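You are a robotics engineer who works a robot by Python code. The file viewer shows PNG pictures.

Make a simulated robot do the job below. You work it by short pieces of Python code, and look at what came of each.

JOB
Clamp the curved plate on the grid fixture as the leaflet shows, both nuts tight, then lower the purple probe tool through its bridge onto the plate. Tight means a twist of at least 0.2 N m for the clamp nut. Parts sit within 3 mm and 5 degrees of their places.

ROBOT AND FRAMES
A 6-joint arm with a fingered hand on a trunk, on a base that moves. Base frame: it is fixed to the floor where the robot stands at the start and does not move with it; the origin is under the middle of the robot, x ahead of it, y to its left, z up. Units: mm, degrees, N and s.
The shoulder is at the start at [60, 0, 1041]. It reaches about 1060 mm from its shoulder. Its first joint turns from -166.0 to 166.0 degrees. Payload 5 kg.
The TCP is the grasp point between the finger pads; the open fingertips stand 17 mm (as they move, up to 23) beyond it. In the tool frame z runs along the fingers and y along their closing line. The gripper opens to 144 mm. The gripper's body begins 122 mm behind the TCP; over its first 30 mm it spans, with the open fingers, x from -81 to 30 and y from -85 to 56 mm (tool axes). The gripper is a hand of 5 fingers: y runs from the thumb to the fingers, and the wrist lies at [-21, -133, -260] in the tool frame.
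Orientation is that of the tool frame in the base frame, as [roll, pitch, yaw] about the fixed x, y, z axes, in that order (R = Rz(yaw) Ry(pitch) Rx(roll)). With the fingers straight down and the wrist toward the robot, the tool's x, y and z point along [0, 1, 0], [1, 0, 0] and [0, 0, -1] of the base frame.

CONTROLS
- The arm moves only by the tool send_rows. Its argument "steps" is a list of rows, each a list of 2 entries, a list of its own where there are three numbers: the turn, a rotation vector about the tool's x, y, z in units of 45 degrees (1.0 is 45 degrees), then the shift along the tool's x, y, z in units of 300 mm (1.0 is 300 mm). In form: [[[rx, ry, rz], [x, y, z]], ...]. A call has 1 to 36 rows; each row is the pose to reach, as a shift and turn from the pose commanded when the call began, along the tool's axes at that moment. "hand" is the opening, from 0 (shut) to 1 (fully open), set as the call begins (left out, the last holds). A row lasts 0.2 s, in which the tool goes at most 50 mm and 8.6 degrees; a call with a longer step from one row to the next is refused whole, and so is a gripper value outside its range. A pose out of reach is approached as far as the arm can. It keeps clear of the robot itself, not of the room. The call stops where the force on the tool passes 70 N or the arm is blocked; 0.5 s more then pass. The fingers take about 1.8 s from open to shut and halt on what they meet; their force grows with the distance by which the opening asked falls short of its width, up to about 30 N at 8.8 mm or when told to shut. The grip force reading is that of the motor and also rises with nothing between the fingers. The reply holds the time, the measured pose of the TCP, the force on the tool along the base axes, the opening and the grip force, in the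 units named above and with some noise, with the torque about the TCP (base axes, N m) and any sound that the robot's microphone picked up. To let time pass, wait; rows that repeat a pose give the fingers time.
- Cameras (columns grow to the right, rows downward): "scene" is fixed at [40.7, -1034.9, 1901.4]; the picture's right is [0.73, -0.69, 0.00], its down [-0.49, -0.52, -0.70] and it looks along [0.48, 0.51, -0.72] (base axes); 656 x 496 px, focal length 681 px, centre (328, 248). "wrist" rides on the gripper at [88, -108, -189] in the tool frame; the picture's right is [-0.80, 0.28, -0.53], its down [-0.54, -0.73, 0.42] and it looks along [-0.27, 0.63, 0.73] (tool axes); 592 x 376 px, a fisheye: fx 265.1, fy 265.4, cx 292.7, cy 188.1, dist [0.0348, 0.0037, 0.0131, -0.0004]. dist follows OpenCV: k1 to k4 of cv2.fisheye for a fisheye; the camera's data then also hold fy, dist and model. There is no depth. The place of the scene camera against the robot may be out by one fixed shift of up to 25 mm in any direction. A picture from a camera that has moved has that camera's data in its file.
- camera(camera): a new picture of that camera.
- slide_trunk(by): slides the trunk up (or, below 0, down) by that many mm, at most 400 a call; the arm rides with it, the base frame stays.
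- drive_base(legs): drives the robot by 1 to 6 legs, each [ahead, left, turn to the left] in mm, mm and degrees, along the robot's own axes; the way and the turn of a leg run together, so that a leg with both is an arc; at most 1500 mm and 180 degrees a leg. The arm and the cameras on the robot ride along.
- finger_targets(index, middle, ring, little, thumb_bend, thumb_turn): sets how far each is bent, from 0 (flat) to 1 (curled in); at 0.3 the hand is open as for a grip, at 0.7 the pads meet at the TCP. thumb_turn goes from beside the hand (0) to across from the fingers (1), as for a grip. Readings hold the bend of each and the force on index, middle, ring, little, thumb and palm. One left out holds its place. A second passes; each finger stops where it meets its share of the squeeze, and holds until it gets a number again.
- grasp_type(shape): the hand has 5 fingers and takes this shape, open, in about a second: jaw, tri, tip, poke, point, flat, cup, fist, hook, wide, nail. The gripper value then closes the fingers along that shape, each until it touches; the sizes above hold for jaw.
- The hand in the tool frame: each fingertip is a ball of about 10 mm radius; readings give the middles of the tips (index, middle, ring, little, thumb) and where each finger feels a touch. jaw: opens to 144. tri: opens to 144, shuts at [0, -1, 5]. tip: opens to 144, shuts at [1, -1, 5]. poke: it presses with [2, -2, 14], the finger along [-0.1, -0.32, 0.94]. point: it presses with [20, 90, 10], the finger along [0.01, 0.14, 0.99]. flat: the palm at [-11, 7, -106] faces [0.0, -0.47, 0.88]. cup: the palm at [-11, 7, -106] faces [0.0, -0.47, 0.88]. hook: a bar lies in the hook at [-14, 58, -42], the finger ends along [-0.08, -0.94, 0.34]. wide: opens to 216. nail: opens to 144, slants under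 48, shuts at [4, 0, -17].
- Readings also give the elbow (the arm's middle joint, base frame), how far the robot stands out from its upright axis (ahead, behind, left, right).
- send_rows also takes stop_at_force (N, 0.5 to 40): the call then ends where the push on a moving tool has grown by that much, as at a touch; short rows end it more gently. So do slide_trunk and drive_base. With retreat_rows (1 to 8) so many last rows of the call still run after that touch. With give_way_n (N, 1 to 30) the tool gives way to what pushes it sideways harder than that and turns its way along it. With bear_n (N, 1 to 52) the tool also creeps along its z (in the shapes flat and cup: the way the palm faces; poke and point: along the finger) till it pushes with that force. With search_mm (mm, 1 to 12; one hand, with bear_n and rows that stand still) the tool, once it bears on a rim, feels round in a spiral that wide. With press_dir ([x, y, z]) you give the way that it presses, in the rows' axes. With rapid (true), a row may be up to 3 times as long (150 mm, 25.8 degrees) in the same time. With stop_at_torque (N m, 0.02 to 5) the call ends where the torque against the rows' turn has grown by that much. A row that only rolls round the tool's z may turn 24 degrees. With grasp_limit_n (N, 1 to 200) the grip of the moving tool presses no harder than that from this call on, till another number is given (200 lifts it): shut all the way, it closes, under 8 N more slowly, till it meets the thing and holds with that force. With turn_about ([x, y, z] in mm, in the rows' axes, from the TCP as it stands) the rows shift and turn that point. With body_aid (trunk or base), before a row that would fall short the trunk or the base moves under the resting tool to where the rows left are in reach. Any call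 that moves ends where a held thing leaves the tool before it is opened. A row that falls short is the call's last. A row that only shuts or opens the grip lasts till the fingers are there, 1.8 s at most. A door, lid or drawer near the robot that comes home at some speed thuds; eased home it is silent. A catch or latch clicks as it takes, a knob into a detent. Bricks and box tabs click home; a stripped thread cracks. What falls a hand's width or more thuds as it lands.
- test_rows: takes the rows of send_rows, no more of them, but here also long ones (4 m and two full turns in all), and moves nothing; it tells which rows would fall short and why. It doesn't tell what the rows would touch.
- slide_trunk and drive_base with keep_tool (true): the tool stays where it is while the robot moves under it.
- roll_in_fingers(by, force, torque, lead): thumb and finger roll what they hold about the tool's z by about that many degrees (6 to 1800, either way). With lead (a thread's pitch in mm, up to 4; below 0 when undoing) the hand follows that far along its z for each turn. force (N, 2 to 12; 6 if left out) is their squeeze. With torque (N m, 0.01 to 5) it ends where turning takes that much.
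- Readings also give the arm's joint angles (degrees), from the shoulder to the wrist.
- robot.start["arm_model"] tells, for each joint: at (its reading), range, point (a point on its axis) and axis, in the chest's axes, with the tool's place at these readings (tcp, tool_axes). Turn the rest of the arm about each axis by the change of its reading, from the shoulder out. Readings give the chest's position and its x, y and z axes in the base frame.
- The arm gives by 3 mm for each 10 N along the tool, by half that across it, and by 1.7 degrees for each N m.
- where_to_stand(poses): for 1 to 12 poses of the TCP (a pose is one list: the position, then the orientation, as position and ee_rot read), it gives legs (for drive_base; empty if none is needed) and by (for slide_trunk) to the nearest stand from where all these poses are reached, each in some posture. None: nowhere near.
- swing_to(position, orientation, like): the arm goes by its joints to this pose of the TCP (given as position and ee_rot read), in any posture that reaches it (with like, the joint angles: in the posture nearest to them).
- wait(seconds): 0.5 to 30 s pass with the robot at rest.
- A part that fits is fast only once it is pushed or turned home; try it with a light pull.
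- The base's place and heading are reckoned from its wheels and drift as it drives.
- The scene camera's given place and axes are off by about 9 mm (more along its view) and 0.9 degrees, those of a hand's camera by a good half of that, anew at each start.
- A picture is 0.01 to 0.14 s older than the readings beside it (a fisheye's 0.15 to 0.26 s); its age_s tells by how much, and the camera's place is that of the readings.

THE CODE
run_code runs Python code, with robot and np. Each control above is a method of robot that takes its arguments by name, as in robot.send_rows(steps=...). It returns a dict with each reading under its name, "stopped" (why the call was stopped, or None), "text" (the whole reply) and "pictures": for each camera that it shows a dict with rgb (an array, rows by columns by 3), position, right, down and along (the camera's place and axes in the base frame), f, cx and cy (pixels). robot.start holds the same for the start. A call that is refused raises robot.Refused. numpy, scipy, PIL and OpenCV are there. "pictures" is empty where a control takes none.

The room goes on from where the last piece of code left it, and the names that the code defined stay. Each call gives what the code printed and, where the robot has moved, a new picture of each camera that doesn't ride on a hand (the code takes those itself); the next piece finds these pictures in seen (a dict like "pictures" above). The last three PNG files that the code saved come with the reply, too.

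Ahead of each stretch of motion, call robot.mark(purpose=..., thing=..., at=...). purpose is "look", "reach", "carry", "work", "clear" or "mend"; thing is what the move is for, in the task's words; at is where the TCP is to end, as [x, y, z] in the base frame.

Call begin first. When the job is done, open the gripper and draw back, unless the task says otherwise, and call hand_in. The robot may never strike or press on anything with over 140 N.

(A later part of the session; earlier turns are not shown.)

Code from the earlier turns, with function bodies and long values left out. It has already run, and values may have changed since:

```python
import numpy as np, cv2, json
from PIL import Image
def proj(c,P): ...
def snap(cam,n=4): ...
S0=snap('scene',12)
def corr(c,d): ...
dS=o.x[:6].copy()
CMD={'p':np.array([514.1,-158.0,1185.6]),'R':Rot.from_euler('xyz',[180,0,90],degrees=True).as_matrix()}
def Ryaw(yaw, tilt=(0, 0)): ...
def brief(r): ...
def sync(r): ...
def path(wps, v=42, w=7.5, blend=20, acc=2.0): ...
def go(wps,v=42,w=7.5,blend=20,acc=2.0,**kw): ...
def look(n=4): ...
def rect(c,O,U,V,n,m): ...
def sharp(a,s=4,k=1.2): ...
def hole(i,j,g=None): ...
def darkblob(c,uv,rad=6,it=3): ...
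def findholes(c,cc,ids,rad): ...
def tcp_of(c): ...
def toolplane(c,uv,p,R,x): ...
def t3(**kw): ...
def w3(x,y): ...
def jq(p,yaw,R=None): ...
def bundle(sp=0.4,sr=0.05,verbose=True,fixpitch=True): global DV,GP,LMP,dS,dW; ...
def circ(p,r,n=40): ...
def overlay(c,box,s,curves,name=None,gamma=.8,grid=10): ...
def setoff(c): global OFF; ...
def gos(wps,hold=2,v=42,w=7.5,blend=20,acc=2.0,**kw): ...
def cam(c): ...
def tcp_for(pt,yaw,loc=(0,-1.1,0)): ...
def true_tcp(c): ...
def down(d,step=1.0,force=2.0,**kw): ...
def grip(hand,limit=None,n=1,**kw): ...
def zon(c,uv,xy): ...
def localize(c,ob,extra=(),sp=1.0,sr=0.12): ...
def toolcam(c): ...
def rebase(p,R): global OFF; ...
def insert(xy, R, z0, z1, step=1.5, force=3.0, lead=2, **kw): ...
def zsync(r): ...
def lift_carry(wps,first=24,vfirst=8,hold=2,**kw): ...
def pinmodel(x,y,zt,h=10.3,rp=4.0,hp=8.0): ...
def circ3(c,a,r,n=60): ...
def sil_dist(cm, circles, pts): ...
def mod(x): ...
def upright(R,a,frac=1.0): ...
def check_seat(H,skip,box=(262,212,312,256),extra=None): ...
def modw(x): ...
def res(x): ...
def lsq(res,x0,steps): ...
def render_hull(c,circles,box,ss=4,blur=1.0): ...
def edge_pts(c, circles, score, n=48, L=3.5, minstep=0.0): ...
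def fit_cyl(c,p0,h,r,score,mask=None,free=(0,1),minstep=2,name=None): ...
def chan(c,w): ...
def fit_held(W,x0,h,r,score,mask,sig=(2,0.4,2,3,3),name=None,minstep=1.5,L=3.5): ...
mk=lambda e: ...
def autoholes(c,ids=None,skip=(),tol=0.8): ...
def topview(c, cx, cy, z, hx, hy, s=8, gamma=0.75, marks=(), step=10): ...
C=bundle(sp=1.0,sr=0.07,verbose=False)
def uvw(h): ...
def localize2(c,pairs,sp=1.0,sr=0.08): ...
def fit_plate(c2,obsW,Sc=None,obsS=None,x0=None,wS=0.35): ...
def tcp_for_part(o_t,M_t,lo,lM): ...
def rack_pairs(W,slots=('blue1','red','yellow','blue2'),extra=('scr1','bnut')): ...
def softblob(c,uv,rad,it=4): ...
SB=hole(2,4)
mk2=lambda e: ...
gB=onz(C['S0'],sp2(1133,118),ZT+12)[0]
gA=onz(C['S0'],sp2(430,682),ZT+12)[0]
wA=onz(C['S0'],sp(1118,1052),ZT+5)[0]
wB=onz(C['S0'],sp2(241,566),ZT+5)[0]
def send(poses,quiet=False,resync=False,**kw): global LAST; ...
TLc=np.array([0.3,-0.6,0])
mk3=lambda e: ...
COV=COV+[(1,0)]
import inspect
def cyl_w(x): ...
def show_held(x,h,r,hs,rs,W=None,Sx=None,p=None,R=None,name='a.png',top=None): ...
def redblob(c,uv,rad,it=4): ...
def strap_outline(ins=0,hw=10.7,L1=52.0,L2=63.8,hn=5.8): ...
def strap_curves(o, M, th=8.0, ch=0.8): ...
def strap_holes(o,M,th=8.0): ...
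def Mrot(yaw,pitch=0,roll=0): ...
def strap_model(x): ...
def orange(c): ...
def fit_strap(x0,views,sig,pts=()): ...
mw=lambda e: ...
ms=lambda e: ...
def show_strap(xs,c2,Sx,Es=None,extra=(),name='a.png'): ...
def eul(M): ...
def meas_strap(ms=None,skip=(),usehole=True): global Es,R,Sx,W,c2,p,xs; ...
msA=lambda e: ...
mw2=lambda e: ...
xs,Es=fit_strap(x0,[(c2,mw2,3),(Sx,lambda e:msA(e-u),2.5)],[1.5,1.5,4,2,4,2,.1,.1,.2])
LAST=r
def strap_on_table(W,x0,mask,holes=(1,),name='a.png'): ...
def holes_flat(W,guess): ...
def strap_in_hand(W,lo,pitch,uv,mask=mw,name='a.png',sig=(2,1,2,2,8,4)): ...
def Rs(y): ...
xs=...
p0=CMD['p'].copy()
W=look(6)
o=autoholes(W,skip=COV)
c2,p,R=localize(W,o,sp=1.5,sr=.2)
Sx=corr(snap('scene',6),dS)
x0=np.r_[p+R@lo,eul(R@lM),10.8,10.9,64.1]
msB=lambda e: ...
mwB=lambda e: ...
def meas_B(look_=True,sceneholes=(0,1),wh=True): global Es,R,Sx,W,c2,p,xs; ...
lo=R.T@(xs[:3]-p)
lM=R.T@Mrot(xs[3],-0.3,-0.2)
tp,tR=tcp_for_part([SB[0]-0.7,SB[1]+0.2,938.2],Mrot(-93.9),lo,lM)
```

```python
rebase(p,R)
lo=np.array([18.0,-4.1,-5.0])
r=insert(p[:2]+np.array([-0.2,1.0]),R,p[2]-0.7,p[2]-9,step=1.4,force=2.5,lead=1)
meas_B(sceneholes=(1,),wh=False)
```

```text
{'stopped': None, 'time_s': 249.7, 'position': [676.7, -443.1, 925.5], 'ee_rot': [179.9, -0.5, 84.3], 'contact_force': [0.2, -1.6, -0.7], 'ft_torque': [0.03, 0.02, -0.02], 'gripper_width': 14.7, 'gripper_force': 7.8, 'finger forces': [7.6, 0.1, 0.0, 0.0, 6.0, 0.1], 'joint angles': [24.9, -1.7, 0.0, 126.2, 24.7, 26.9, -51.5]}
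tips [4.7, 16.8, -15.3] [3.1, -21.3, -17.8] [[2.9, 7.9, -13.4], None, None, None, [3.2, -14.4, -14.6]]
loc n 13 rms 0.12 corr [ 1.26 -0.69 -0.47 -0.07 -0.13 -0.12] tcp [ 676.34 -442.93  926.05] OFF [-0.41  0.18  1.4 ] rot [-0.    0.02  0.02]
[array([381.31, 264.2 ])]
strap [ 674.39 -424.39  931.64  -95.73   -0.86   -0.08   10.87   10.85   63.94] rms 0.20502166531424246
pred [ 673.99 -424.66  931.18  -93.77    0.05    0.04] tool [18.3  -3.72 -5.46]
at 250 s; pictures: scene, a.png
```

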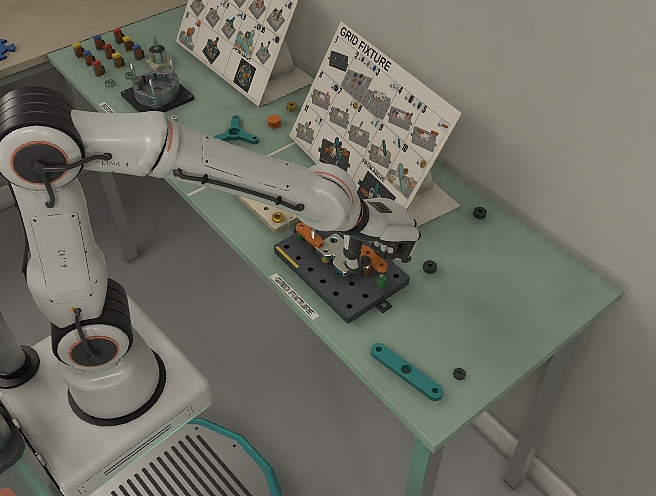

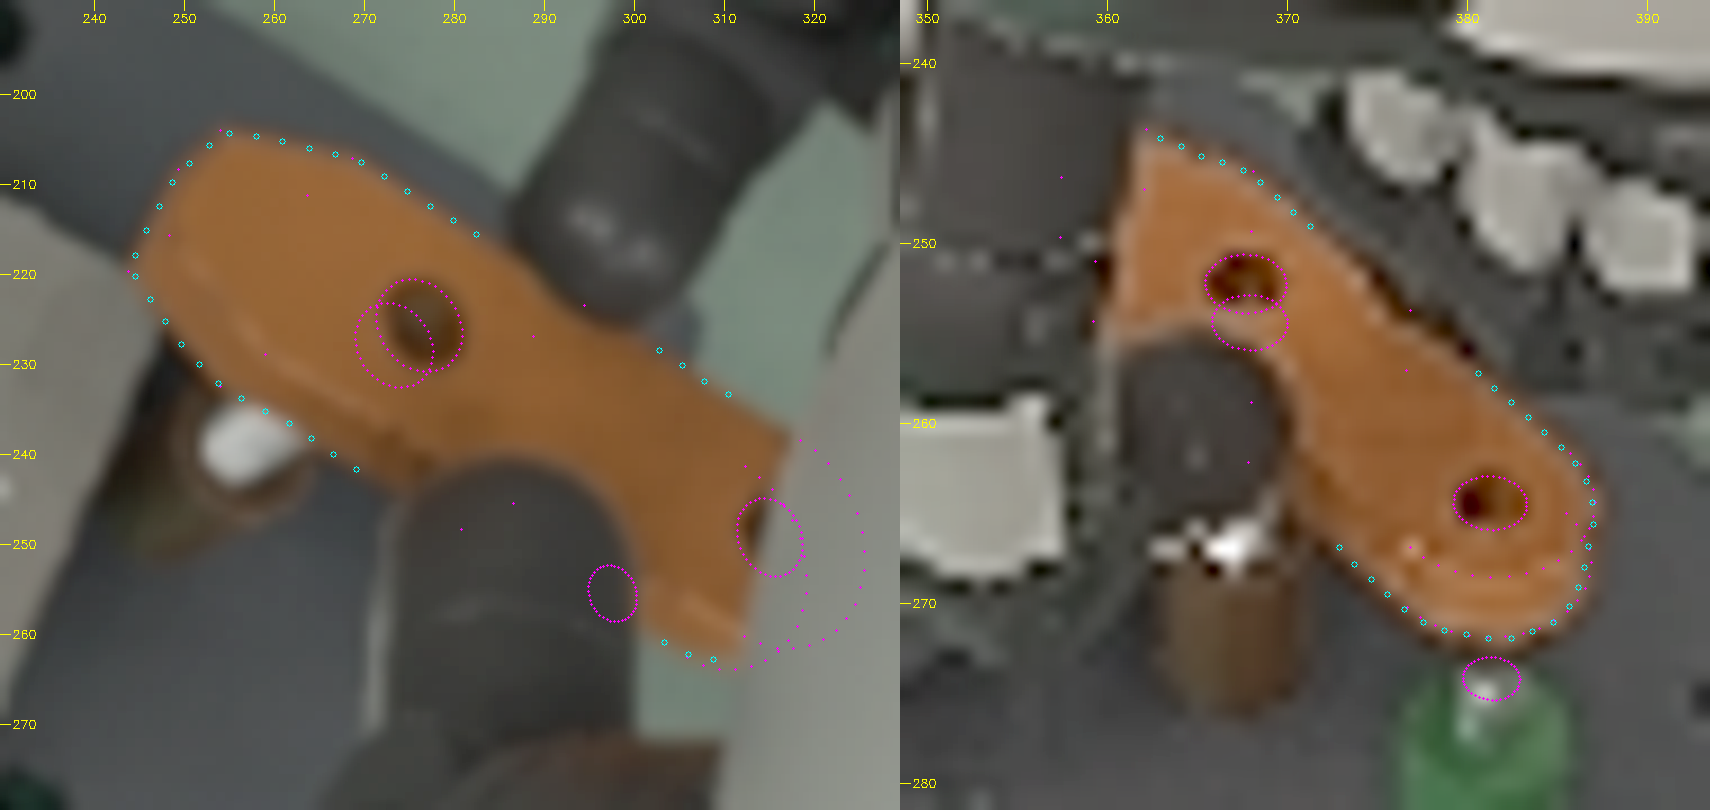

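```python
rebase(p,R)
lo=R.T@(xs[:3]-p); lM=R.T@Mrot(-94.5,0,0)
r=insert(p[:2]+np.array([0.6,0.1]),R,p[2]-1.5,p[2]-15,step=1.7,force=3,lead=1)
meas_B(sceneholes=(1,),wh=False)
print('heel',strap_model(xs)[1][1],hole(2,5))
```

```text
{'stopped': None, 'time_s': 251.8, 'position': [676.6, -444.3, 911.4], 'ee_rot': [179.9, -0.5, 84.3], 'contact_force': [0.7, -0.4, -0.4], 'ft_torque': [-0.01, 0.0, -0.02], 'gripper_width': 14.7, 'gripper_force': 8.2, 'finger forces': [7.5, 0.0, 0.0, 0.0, 5.9, 0.0], 'joint angles': [25.0, -0.4, 0.0, 127.1, 28.2, 24.7, -54.2]}
tips [4.7, 16.8, -15.3] [3.1, -21.3, -17.8] [[3.1, 8.1, -14.2], None, None, None, [3.3, -13.9, -15.3]]
loc n 13 rms 0.15 corr [ 0.72 -0.65 -1.3  -0.16 -0.05 -0.11] tcp [ 676.31 -443.16  911.6 ] OFF [-0.63 -0.33  0.55] rot [-0.01 -0.03  0.01]
[array([380.93, 269.84])]
strap [ 674.24 -424.49  917.33  -95.38    0.36    0.57   10.94   10.91   63.94] rms 0.21713166266124398
pred [ 674.37 -424.62  917.19  -94.51   -0.03    0.01] tool [18.42 -3.86 -5.6 ]
heel [ 670.39 -464.36  926.71] [ 671.93 -464.72  880.4 ]
at 252 s; pictures: scene, a.png
```

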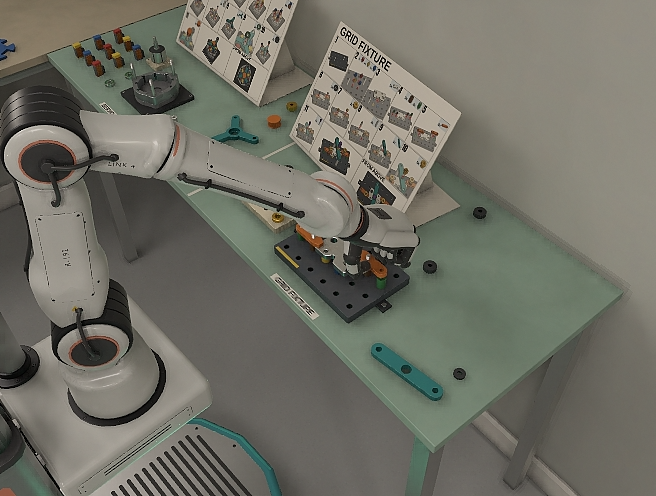

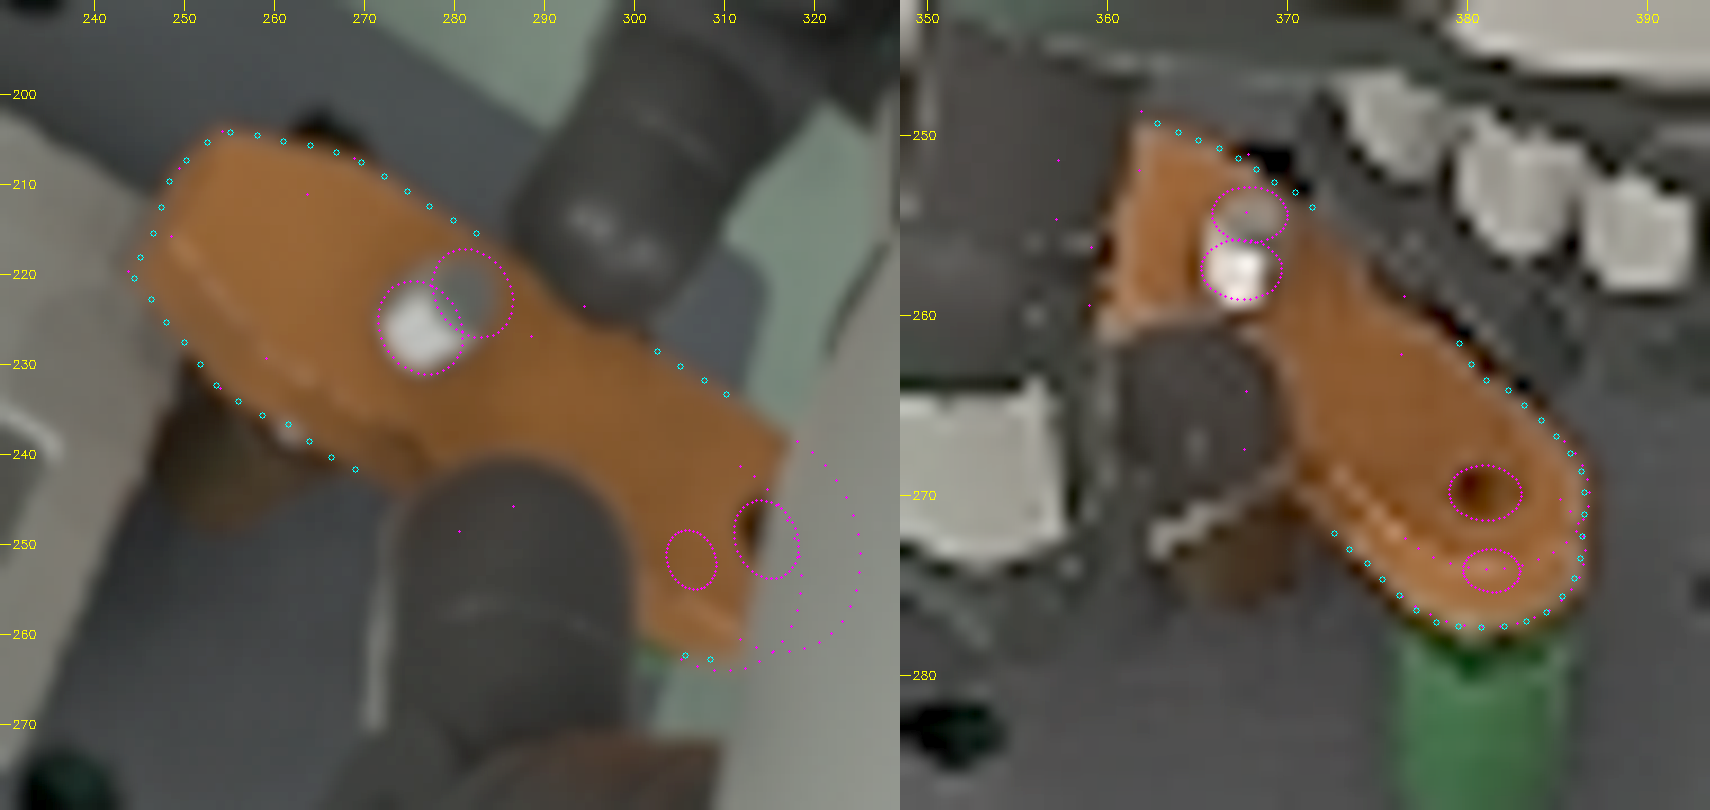

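```python
rebase(p,R)
lo=R.T@(xs[:3]-p); lM=R.T@Mrot(xs[3],0,0)
tp,tR=tcp_for_part([xs[0]+0.3,xs[1],xs[2]],Mrot(xs[3]+1.2),lo,lM)
r=insert(tp[:2],tR,p[2]-1,p[2]-14,step=1.4,force=3,lead=2)
meas_B(sceneholes=(),wh=False)
print('heel',strap_model(xs)[1][1],hole(2,5))
```

```text
{'stopped': "stopped in row 12: the force on the tool changed by as much as was asked; the commanded pose now lies on the row's line, as far along as the tool got", 'time_s': 254.7, 'position': [676.5, -444.2, 901.6], 'ee_rot': [179.6, -0.1, 85.1], 'contact_force': [0.7, 0.5, -1.4], 'ft_torque': [0.0, 0.02, 0.01], 'gripper_width': 14.7, 'gripper_force': 8.2, 'finger forces': [7.0, 0.0, 0.0, 0.0, 6.3, 0.0], 'joint angles': [25.0, 0.7, 0.0, 127.7, 32.3, 23.3, -58.6]}
tips [4.7, 16.8, -15.3] [3.1, -21.3, -17.8] [[4.2, 8.0, -14.1], None, None, None, [2.7, -13.1, -15.0]]
loc n 15 rms 0.16 corr [ 0.14 -2.11  0.36 -0.09 -0.04 -0.08] tcp [ 677.95 -442.73  900.26] OFF [ 0.94  0.37 -1.34] rot [-0.29 -0.34  0.37]
[]
strap [ 674.93 -424.57  906.13  -94.39   -1.01    1.34   10.98   10.92   63.9 ] rms 0.3047639738604068
pred [ 675.58 -424.06  905.86  -94.56   -0.34    0.29] tool [17.86 -4.46 -5.88]
heel [ 671.66 -464.26  916.52] [ 671.93 -464.72  880.4 ]
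at 255 s; pictures: scene, a.png
```

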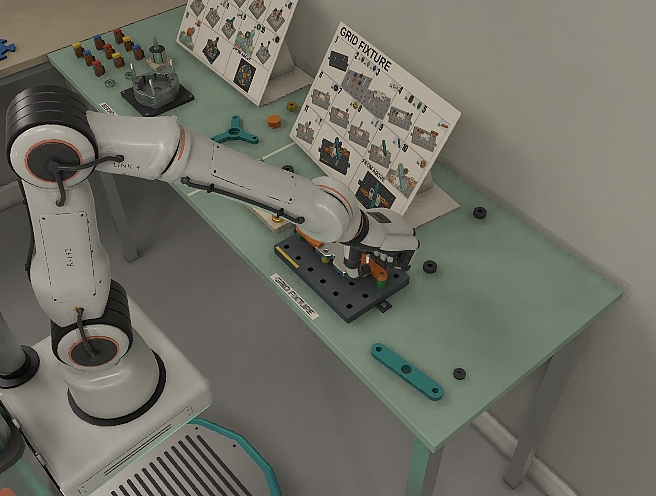

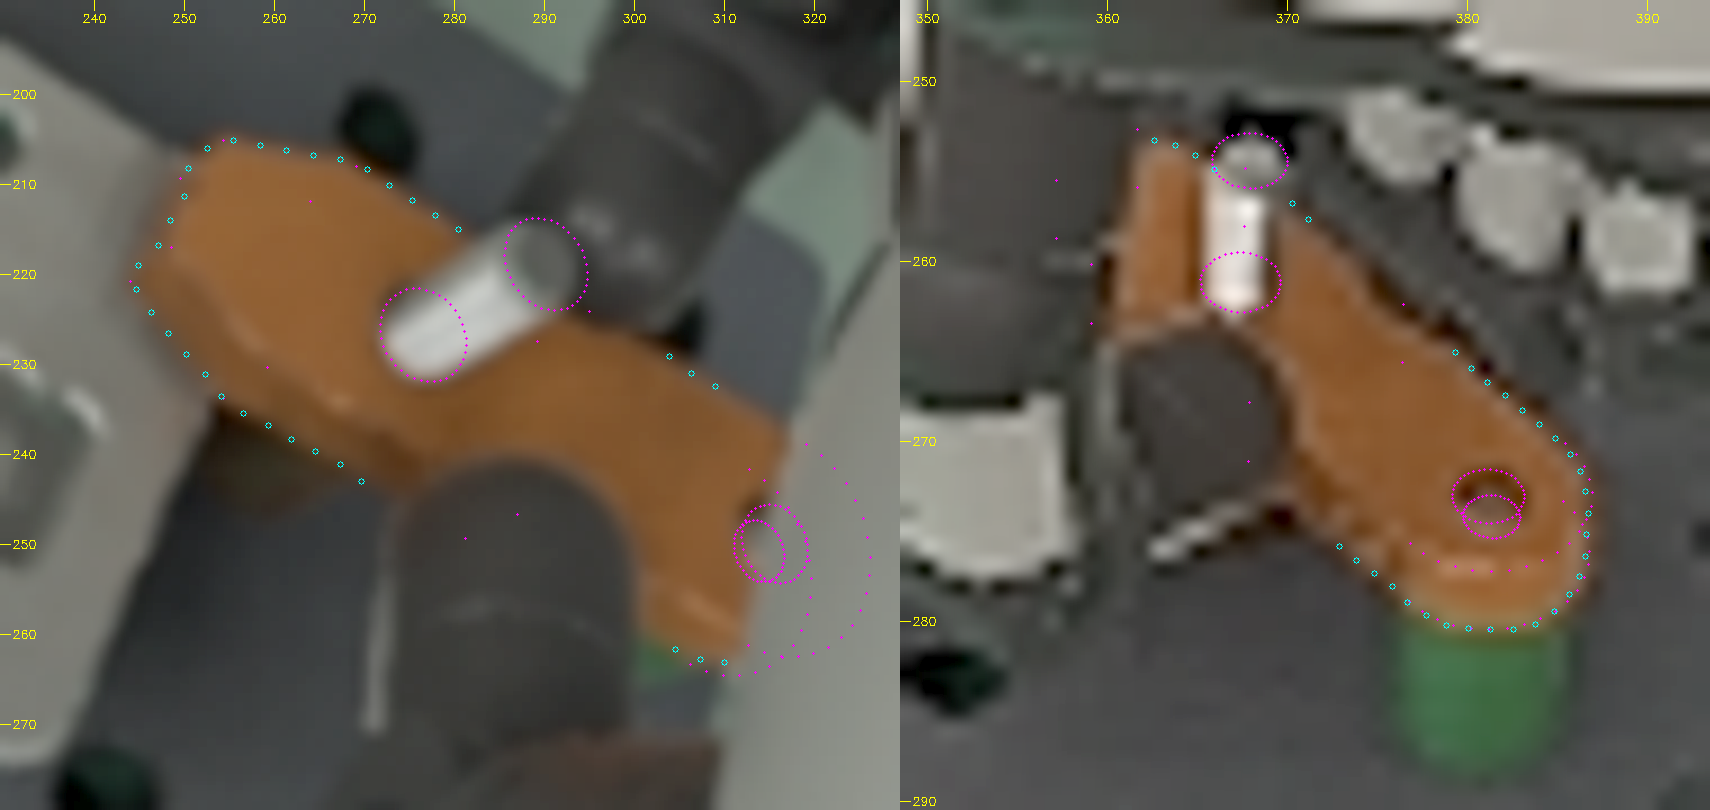

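```python
rebase(p,R)
print(C.keys()); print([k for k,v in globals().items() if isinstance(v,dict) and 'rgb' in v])
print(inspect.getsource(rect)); print(TLc,wA,wB,gA,gB)
```

```text
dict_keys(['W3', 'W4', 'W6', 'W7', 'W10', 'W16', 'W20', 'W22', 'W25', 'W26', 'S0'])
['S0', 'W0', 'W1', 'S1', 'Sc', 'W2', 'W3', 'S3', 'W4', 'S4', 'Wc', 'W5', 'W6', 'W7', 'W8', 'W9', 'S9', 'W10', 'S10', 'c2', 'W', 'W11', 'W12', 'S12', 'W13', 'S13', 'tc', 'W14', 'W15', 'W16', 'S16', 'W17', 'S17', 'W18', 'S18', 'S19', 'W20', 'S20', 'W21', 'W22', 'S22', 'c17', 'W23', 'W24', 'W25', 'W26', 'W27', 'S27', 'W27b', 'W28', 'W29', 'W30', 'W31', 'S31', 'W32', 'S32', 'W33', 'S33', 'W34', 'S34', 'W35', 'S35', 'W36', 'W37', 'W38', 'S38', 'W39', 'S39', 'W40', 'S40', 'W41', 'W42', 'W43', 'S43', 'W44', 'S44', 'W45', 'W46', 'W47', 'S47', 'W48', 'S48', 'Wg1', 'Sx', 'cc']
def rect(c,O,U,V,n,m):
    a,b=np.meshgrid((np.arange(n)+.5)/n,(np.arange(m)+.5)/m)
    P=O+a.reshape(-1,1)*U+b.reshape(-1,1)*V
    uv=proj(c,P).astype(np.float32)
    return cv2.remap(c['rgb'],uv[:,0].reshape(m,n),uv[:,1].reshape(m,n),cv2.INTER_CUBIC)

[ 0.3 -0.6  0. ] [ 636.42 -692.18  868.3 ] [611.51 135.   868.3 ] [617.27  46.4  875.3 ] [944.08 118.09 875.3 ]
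at 255 s; pictures: none, as the robot has not moved
```

```python
BL=np.array([862,31,867.]); BR=np.array([786.3,-380.2,867.3]); TR=np.array([933.6,-406.95,1126.4]); TL=BL+(TR-BR)
cands=[k for k,v in globals().items() if isinstance(v,dict) and 'rgb' in v and k.startswith('W') and v.get('model')=='fisheye']
pt=TL+0.12*(BR-BL)+0.47*(BL-TL)
sc=[]
for k in cands:
    c_=cam(globals()[k]); u=proj(c_,pt)[0]
    if 10<u[0]<580 and 10<u[1]<366 and (u[1]<100 or u[0]<290): sc.append((np.linalg.norm(pt-c_['position']),k,u.round()))
print(sorted(sc)[:8])
ims=[rect(cam(globals()[k]),TL,BR-BL,BL-TL,840,600) for d,k,u in sorted(sc)[:3]]+[rect(corr(S0,dS),TL,BR-BL,BL-TL,840,600)]
Image.fromarray(np.vstack([np.hstack(ims[:2]),np.hstack(ims[2:])])).save('a.png')
s0=corr(S0,dS)
Image.fromarray(np.hstack([topview(s0,q[0],q[1],868,25,25,s=5) for q in (wA,wB,LMP['bnut'],LMP['bn2'],LMP['bn3'],gA,gB)])).save('b.png')
```

```text
[(np.float64(284.54547593834235), 'W4', array([130.,  48.])), (np.float64(366.9062084368867), 'W46', array([384.,  48.])), (np.float64(371.76076727679083), 'W45', array([367.,  65.])), (np.float64(567.9766466379714), 'W3', array([110.,  13.])), (np.float64(607.9934549108658), 'W2', array([107.,  43.])), (np.float64(642.8622328491845), 'W1', array([257.,  81.]))]
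at 255 s; pictures: a.png, b.png
```

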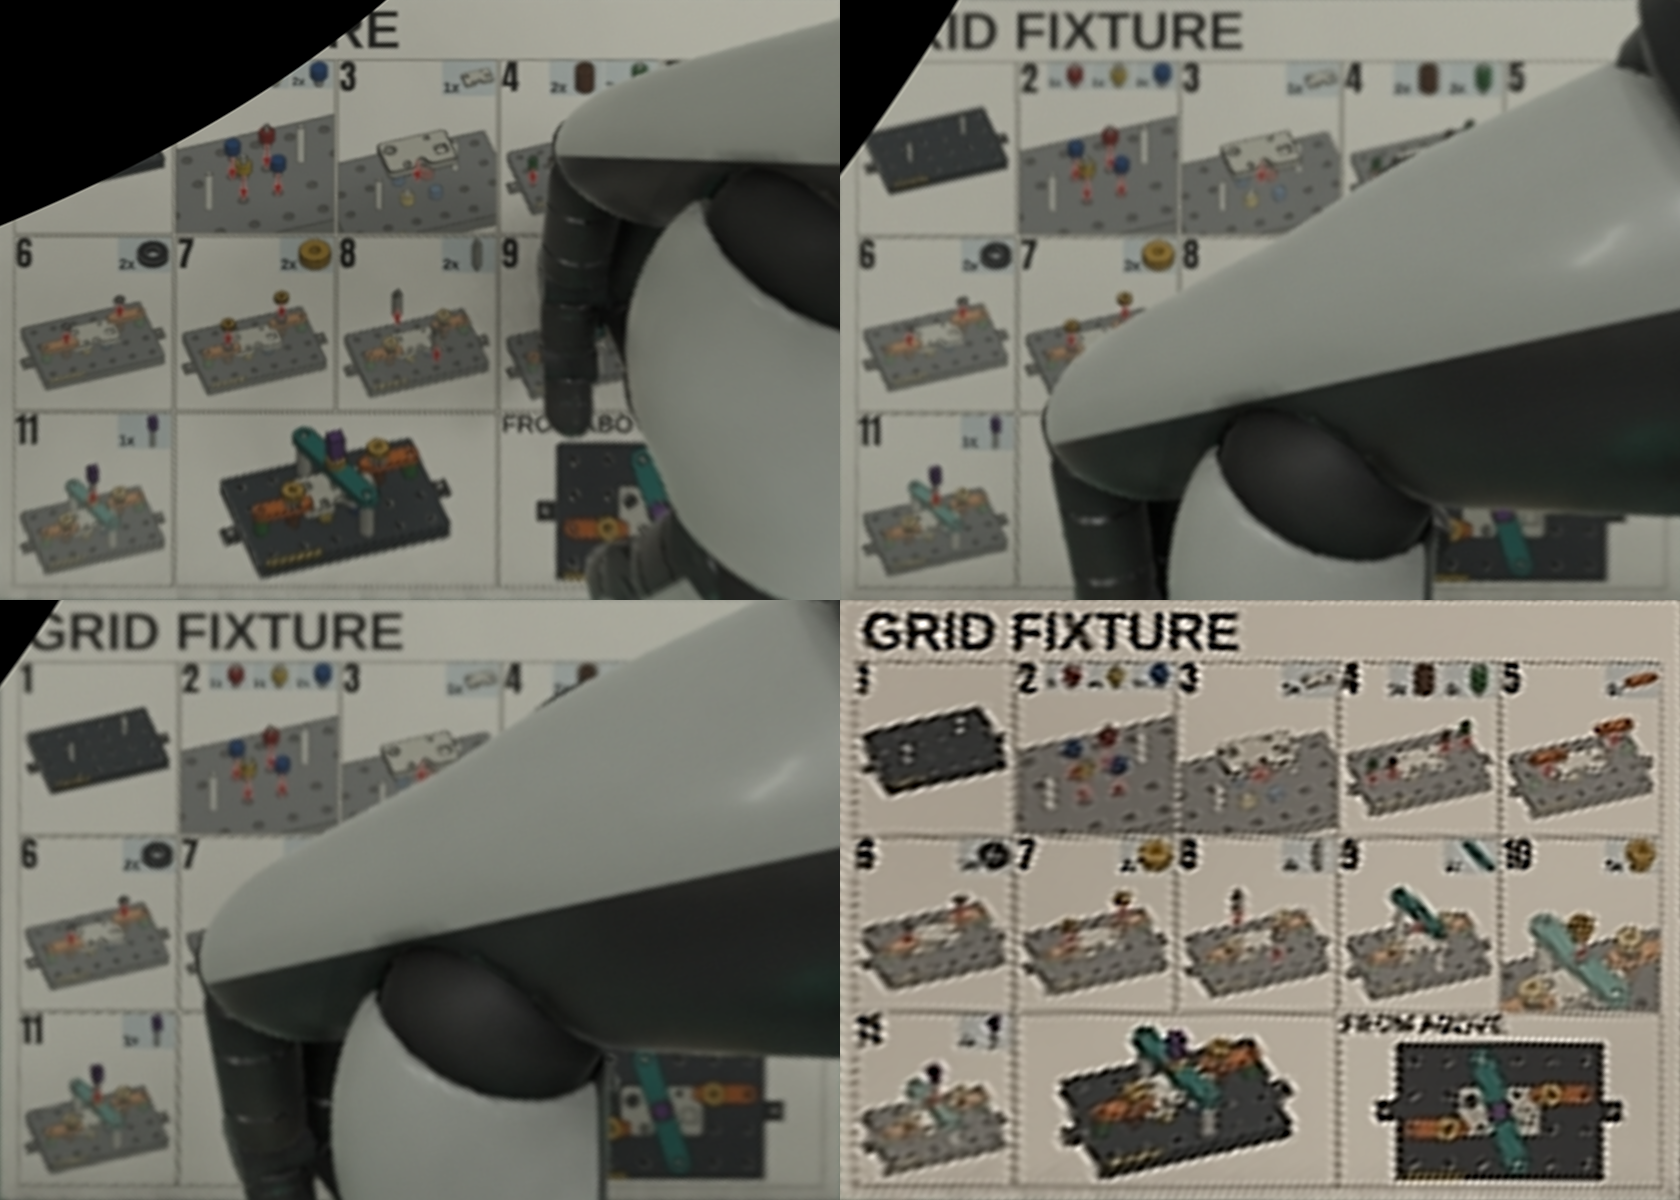

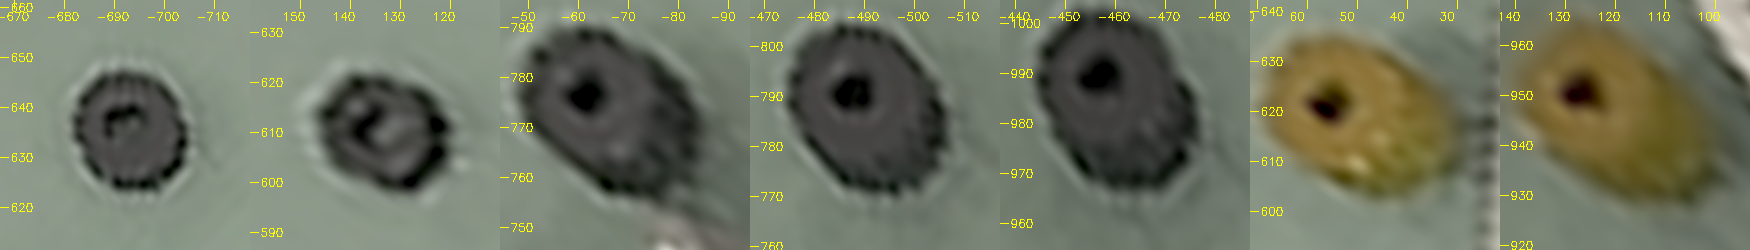

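```python
robot.mark(purpose='clear',thing='second orange strap',at=[678,-445,945])
grip(0.23)
PLn=np.array([3.4,-2.2,0]); yw=125; tg=tcp_for([wA[0],wA[1],942],yw,PLn)
print(jq(tg,yw))
robot.mark(purpose='reach',thing='first washer',at=[tg[0],tg[1],856])
p0=CMD['p'].copy()
gos([(p0+[0,0,45],CMD['R']),(tg,Ryaw(yw))],blend=25,hold=0,hand=0.22)
r=robot.slide_trunk(by=-60); LAST=r; brief(r); CH=np.array(r['chest position']); CMD['p']=CMD['p']+[0,0,-60]
W=look(8); cc=cam(W); p,R=true_tcp(cc); print(p)
Sx=corr(snap('scene',6),dS)
Image.fromarray(W['rgb']).save('b.png')
overlay(cc,(240,200,320,280),11,[circ([wA[0],wA[1],866],10),circ([wA[0],wA[1],866],4.2)],'a.png',.7)
```

```text
{'stopped': None, 'time_s': 256.2, 'position': [676.7, -443.4, 900.0], 'ee_rot': [179.6, -0.1, 85.1], 'contact_force': [-0.5, -0.9, -0.4], 'ft_torque': [-0.04, -0.02, -0.01], 'gripper_width': 32.7, 'gripper_force': 0.0, 'finger forces': [0.1, 0.1, 0.0, 0.0, 0.1, 0.0], 'joint angles': [25.0, 0.8, 0.0, 127.6, 32.5, 23.2, -58.7]}
tips [3.5, 26.8, -16.8] [3.4, -27.7, -17.4]
(array([  54.44,   31.22,   79.95,   13.74,   86.65, -127.93]), np.float64(0.0))
{'stopped': None, 'time_s': 259.3, 'position': [640.5, -694.5, 938.5], 'ee_rot': [179.8, -0.3, 125.0], 'contact_force': [-0.2, -0.6, 0.2], 'ft_torque': [0.0, 0.02, -0.01], 'gripper_width': 31.9, 'gripper_force': 0.0, 'finger forces': [0.0, 0.0, 0.0, 0.0, 0.1, 0.1], 'joint angles': [54.6, 31.1, 0.0, 80.2, 13.9, 86.8, -128.0]}
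{'stopped': None, 'time_s': 260.6, 'position': [640.9, -696.3, 880.7], 'ee_rot': [179.8, -0.3, 125.0], 'contact_force': [0.3, -0.1, -1.0], 'ft_torque': [0.05, -0.03, 0.02], 'gripper_width': 31.9, 'gripper_force': 0.1, 'finger forces': [0.1, 0.1, 0.0, 0.0, 0.0, 0.0], 'joint angles': [54.6, 31.1, 0.0, 80.0, 13.8, 87.0, -128.0]}
[ 641.07 -694.17  880.64]
at 261 s; pictures: scene, b.png, a.png
```

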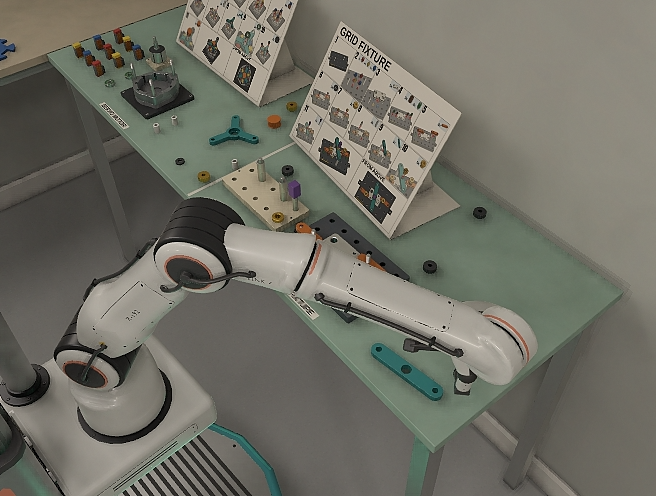

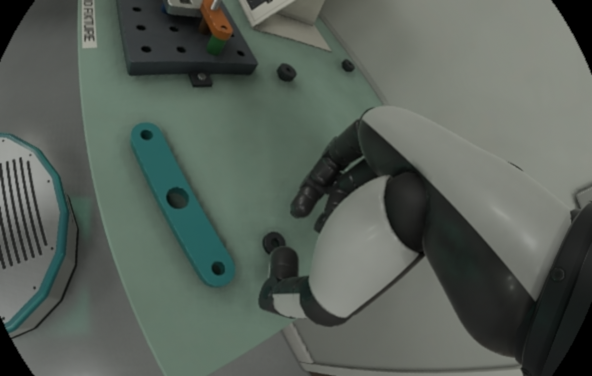

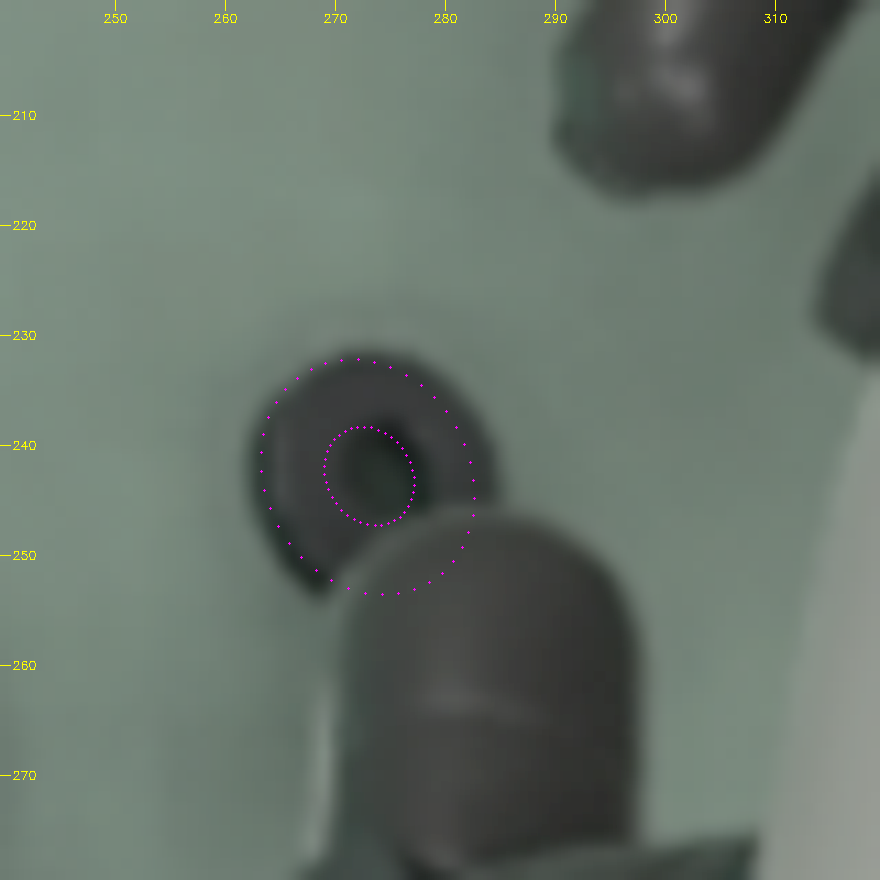

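```python
ZT2=861.4
o=autoholes(W,skip=COV); print(o.keys())
c2,p,R=localize(W,o,sp=1.5,sr=.2); Wbr=c2
g=-W['rgb'].astype(float).mean(2)
x=fit_cyl(c2,[wA[0],wA[1],ZT2],4.5,10,g,mask=lambda e:e[1]<245 or (e[0]<267 and e[1]<252),free=(0,1,2,3),name='a.png')
print(R.T@(np.array([x[0],x[1],ZT2])-p))
Image.fromarray(topview(c2,572,-625,871,30,90,s=7)).save('b.png')
```

```text
dict_keys([(0, 3), (0, 4), (0, 5), (1, 5), (3, 5)])
loc n 5 rms 0.05 corr [-0.18  0.08 -1.1   0.03 -0.08 -0.01] tcp [ 640.03 -694.05  881.19] OFF [-0.14 -0.35 -0.81] rot [-0.24  0.29  0.06]
cyl [ 637.37 -692.73    5.05   10.71] n 32 rms px 0.08
[ 2.51 -1.51 19.8 ]
at 261 s; pictures: a.png, b.png
```

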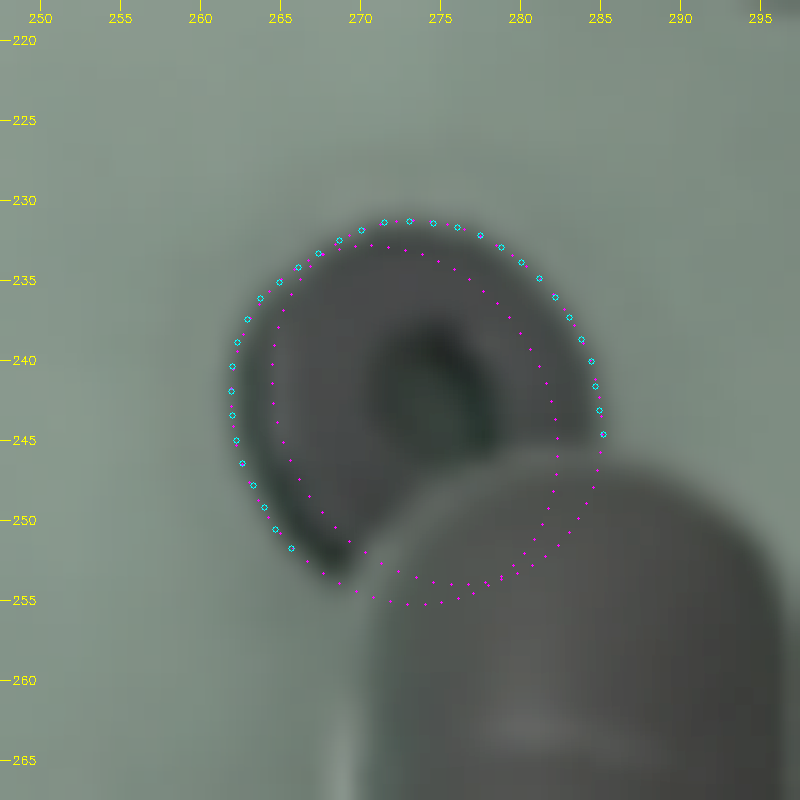

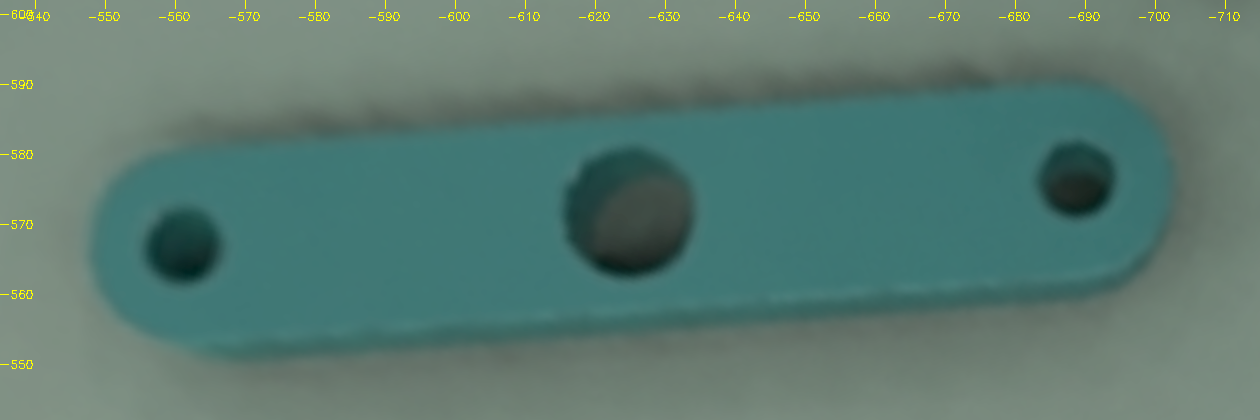

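```python
rebase(p,R)
Rn=Ryaw(125); tg=tcp_for([x[0],x[1],857.6],125,(2.9,-2.0,0))
gos([(tg+[0,0,12],Rn),(tg,Rn)],v=8,blend=5,hold=0,stop_at_force=3)
r=send([(CMD['p'].copy(),CMD['R'])]*4,bear_n=3); print(r.get('touch'))
W=look(6); c2,p,R=localize(W,autoholes(W,skip=COV),sp=1.5,sr=.2)
g=-W['rgb'].astype(float).mean(2)
x=fit_cyl(c2,[x[0],x[1],ZT2],5,10.7,g,mask=lambda e:e[1]<243,free=(0,1),name='a.png')
print(R.T@(np.array([x[0],x[1],ZT2])-p))
```

```text
{'stopped': None, 'time_s': 262.3, 'position': [642.6, -696.1, 856.7], 'ee_rot': [-179.9, 0.2, 124.9], 'contact_force': [-0.3, -0.8, -0.4], 'ft_torque': [0.0, 0.05, 0.02], 'gripper_width': 31.9, 'gripper_force': 0.1, 'finger forces': [0.1, 0.0, 0.0, 0.0, 0.0, 0.0], 'joint angles': [54.3, 32.2, 0.0, 81.8, 15.4, 83.4, -128.4]}
{'stopped': None, 'time_s': 263.5, 'position': [642.5, -695.1, 855.3], 'ee_rot': [-180.0, 0.2, 124.9], 'contact_force': [0.8, 0.9, 2.0], 'ft_torque': [0.05, 0.0, 0.01], 'gripper_width': 32.4, 'gripper_force': 0.0, 'finger forces': [2.0, 0.1, 0.1, 0.1, 0.1, 0.0], 'joint angles': [54.3, 32.3, 0.0, 82.0, 15.6, 83.2, -128.6]}
[[7.6, 20.1, -6.0], None, None, None, None]
loc n 3 rms 0.04 corr [-0.45 -0.06 -1.5   0.05 -0.05  0.01] tcp [ 641.7  -694.22  854.99] OFF [ 1.02 -0.26 -2.61] rot [ 0.06 -0.08  0.03]
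cyl [ 637.32 -692.89    5.     10.7 ] n 33 rms px 0.12
[ 3.59 -2.83 -6.41]
at 264 s; pictures: scene, a.png
```

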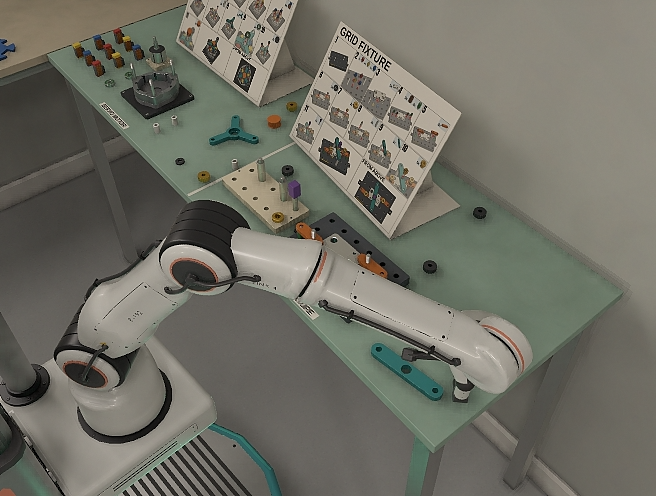

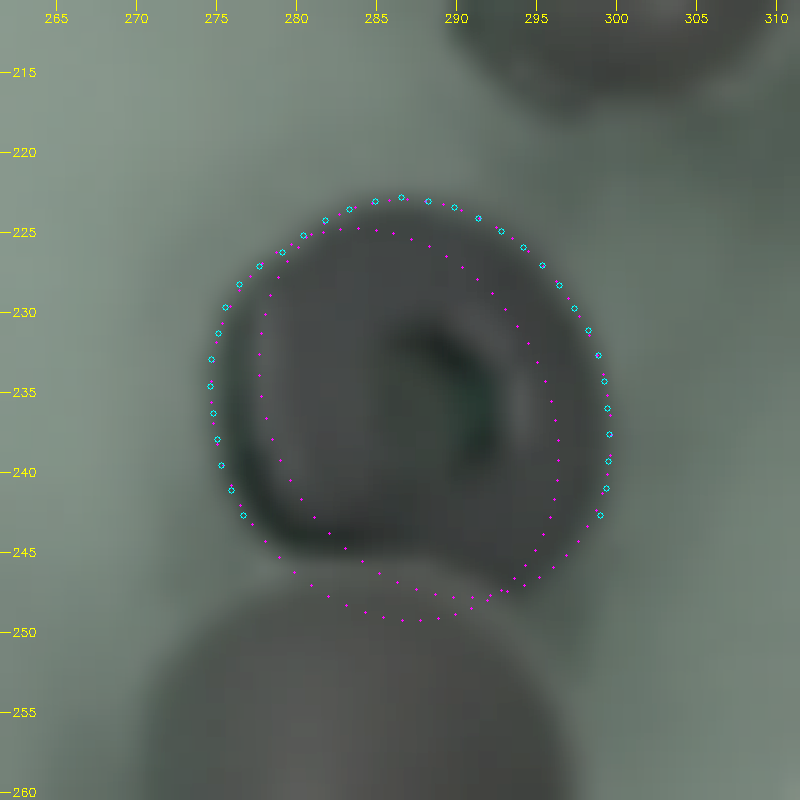

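```python
rebase(p,R)
r=send([(CMD['p'].copy(),CMD['R'])]*2,hand=0,grasp_limit_n=5,bear_n=3); print(r['fingertips'][0],r['fingertips'][4],r.get('touch'))
W0=look(4)
if r['finger forces'][4]>2:
    robot.mark(purpose='carry',thing='first washer',at=[SB[0]+3,SB[1]-3,912])
    p0=CMD['p'].copy()
    r=send([(p0+[0,0,z],CMD['R']) for z in (4,12,20,20)])
    print(r['fingertips'][0],r['fingertips'][4],r.get('touch'))
W=look(6)
cv=[circ([3.6,-2.5,-6.4],10.7),circ([3.6,-2.5,-11.4],10.7),circ([3.6,-2.5,-11.4],4.3)]
Image.fromarray(np.hstack([overlay(toolcam(w),(262,210,312,260),16,cv,None,.45) for w in (W0,W)])).save('a.png')
```

```text
{'stopped': None, 'time_s': 265.2, 'position': [642.4, -695.3, 855.4], 'ee_rot': [-179.9, 0.2, 124.9], 'contact_force': [1.0, -0.4, 2.1], 'ft_torque': [-0.01, 0.0, 0.03], 'gripper_width': 14.8, 'gripper_force': 4.7, 'finger forces': [4.8, 0.0, 0.1, 0.0, 4.7, 0.0], 'joint angles': [54.3, 32.3, 0.0, 82.0, 15.6, 83.2, -128.5]}
[3.0, 16.0, -16.4] [3.1, -21.1, -17.9] [[4.1, 8.8, -10.5], None, None, None, [2.4, -12.5, -9.2]]
{'stopped': None, 'time_s': 266.3, 'position': [642.3, -695.4, 874.5], 'ee_rot': [-179.8, 0.3, 124.9], 'contact_force': [0.4, -0.2, -0.6], 'ft_torque': [0.01, 0.01, 0.01], 'gripper_width': 14.3, 'gripper_force': 5.1, 'finger forces': [3.9, 0.0, 0.1, 0.0, 3.9, 0.0], 'joint angles': [54.3, 31.2, 0.0, 80.7, 14.2, 85.4, -127.8]}
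[3.0, 16.0, -16.4] [2.7, -19.7, -18.6] [[2.6, 8.3, -7.2], None, None, None, [1.2, -12.6, -8.3]]
at 266 s; pictures: scene, a.png
```

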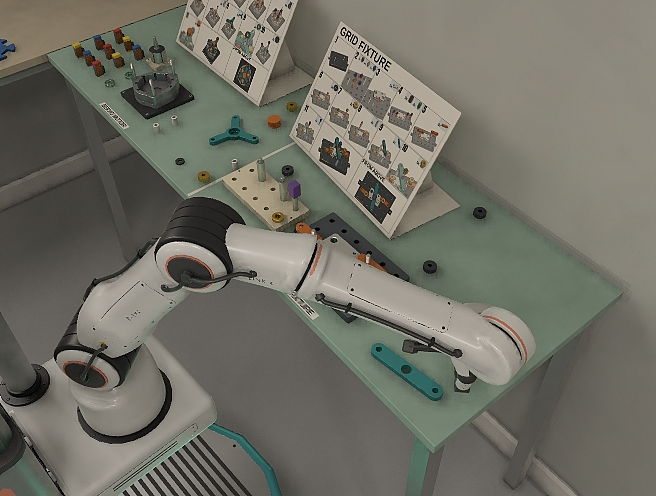

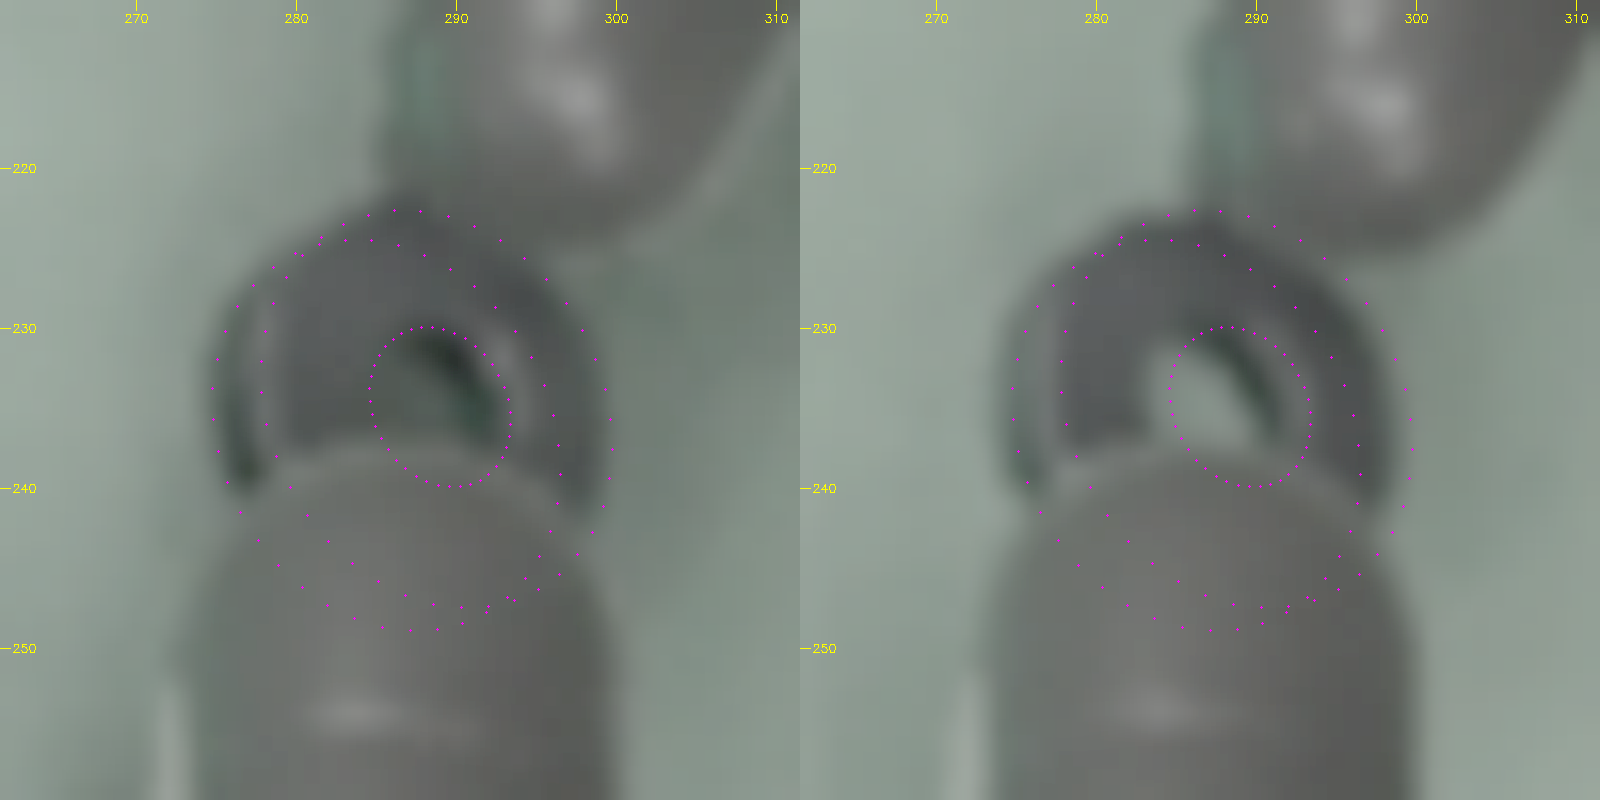

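```python
lo=np.array([3.8,-2.4,-5.2]); Rn=Ryaw(100)
tp=np.array([SB[0],SB[1],942])-Rn@lo
p0=CMD['p'].copy()
gos([([p0[0]+8,p0[1]+60,935],Ryaw(119)),([tp[0]-5,tp[1]-40,946],Ryaw(102)),(tp,Rn)],v=36,blend=25,acc=2.5)
print(LAST.get('touch'),LAST['fingertips'][0],LAST['fingertips'][4])
W=look(8); o=autoholes(W,skip=COV); c2,p,R=localize(W,o,sp=1.5,sr=.2)
Sx=corr(snap('scene',8),dS)
def show_ring(lo,ax,h,r,ri,extra=(),name='a.png',gam=.45):
    a=np.array(ax,float); a/=np.linalg.norm(a); lo=np.array(lo,float)
    cs=[circ3(lo,a,r),circ3(lo-h*a,a,r),circ3(lo-h*a,a,ri)]; cw=[c@R.T+p for c in cs]+list(extra)
    u=proj(c2,p+R@lo)[0].astype(int); A=overlay(c2,(u[0]-25,u[1]-25,u[0]+25,u[1]+25),16,cw,None,gam,5)
    u=proj(Sx,p+R@lo)[0].astype(int); B=overlay(Sx,(u[0]-16,u[1]-16,u[0]+16,u[1]+16),25,cw,None,gam,5)
    Image.fromarray(np.hstack([A,B])).save(name); print('centre',p+R@lo)
show_ring(lo,[0,0,1],5,10.7,4.3,[circ(SB+[0,0,55],4)]); print(SB)
```

```text
{'stopped': None, 'time_s': 269.8, 'position': [676.7, -428.1, 935.6], 'ee_rot': [-179.7, -0.1, 100.2], 'contact_force': [-0.3, -0.5, -1.5], 'ft_torque': [0.02, 0.03, -0.04], 'gripper_width': 13.9, 'gripper_force': 4.6, 'finger forces': [3.8, 0.0, 0.0, 0.0, 3.7, 0.0], 'joint angles': [26.9, -3.9, 0.0, 117.8, 21.7, 47.1, -70.6]}
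[[2.0, 8.8, -8.5], None, None, None, [1.7, -13.9, -8.4]] [3.0, 16.0, -16.4] [2.9, -21.3, -17.9]
loc n 14 rms 0.15 corr [-0.71 -1.31  0.02 -0.11 -0.16 -0.07] tcp [ 677.07 -427.06  935.16] OFF [-0.66  1.08 -1.64] rot [ 0.24  0.09 -0.33]
centre [ 674.05 -423.76  940.37]
[ 674.7  -424.81  880.4 ]
at 270 s; pictures: scene, a.png
```

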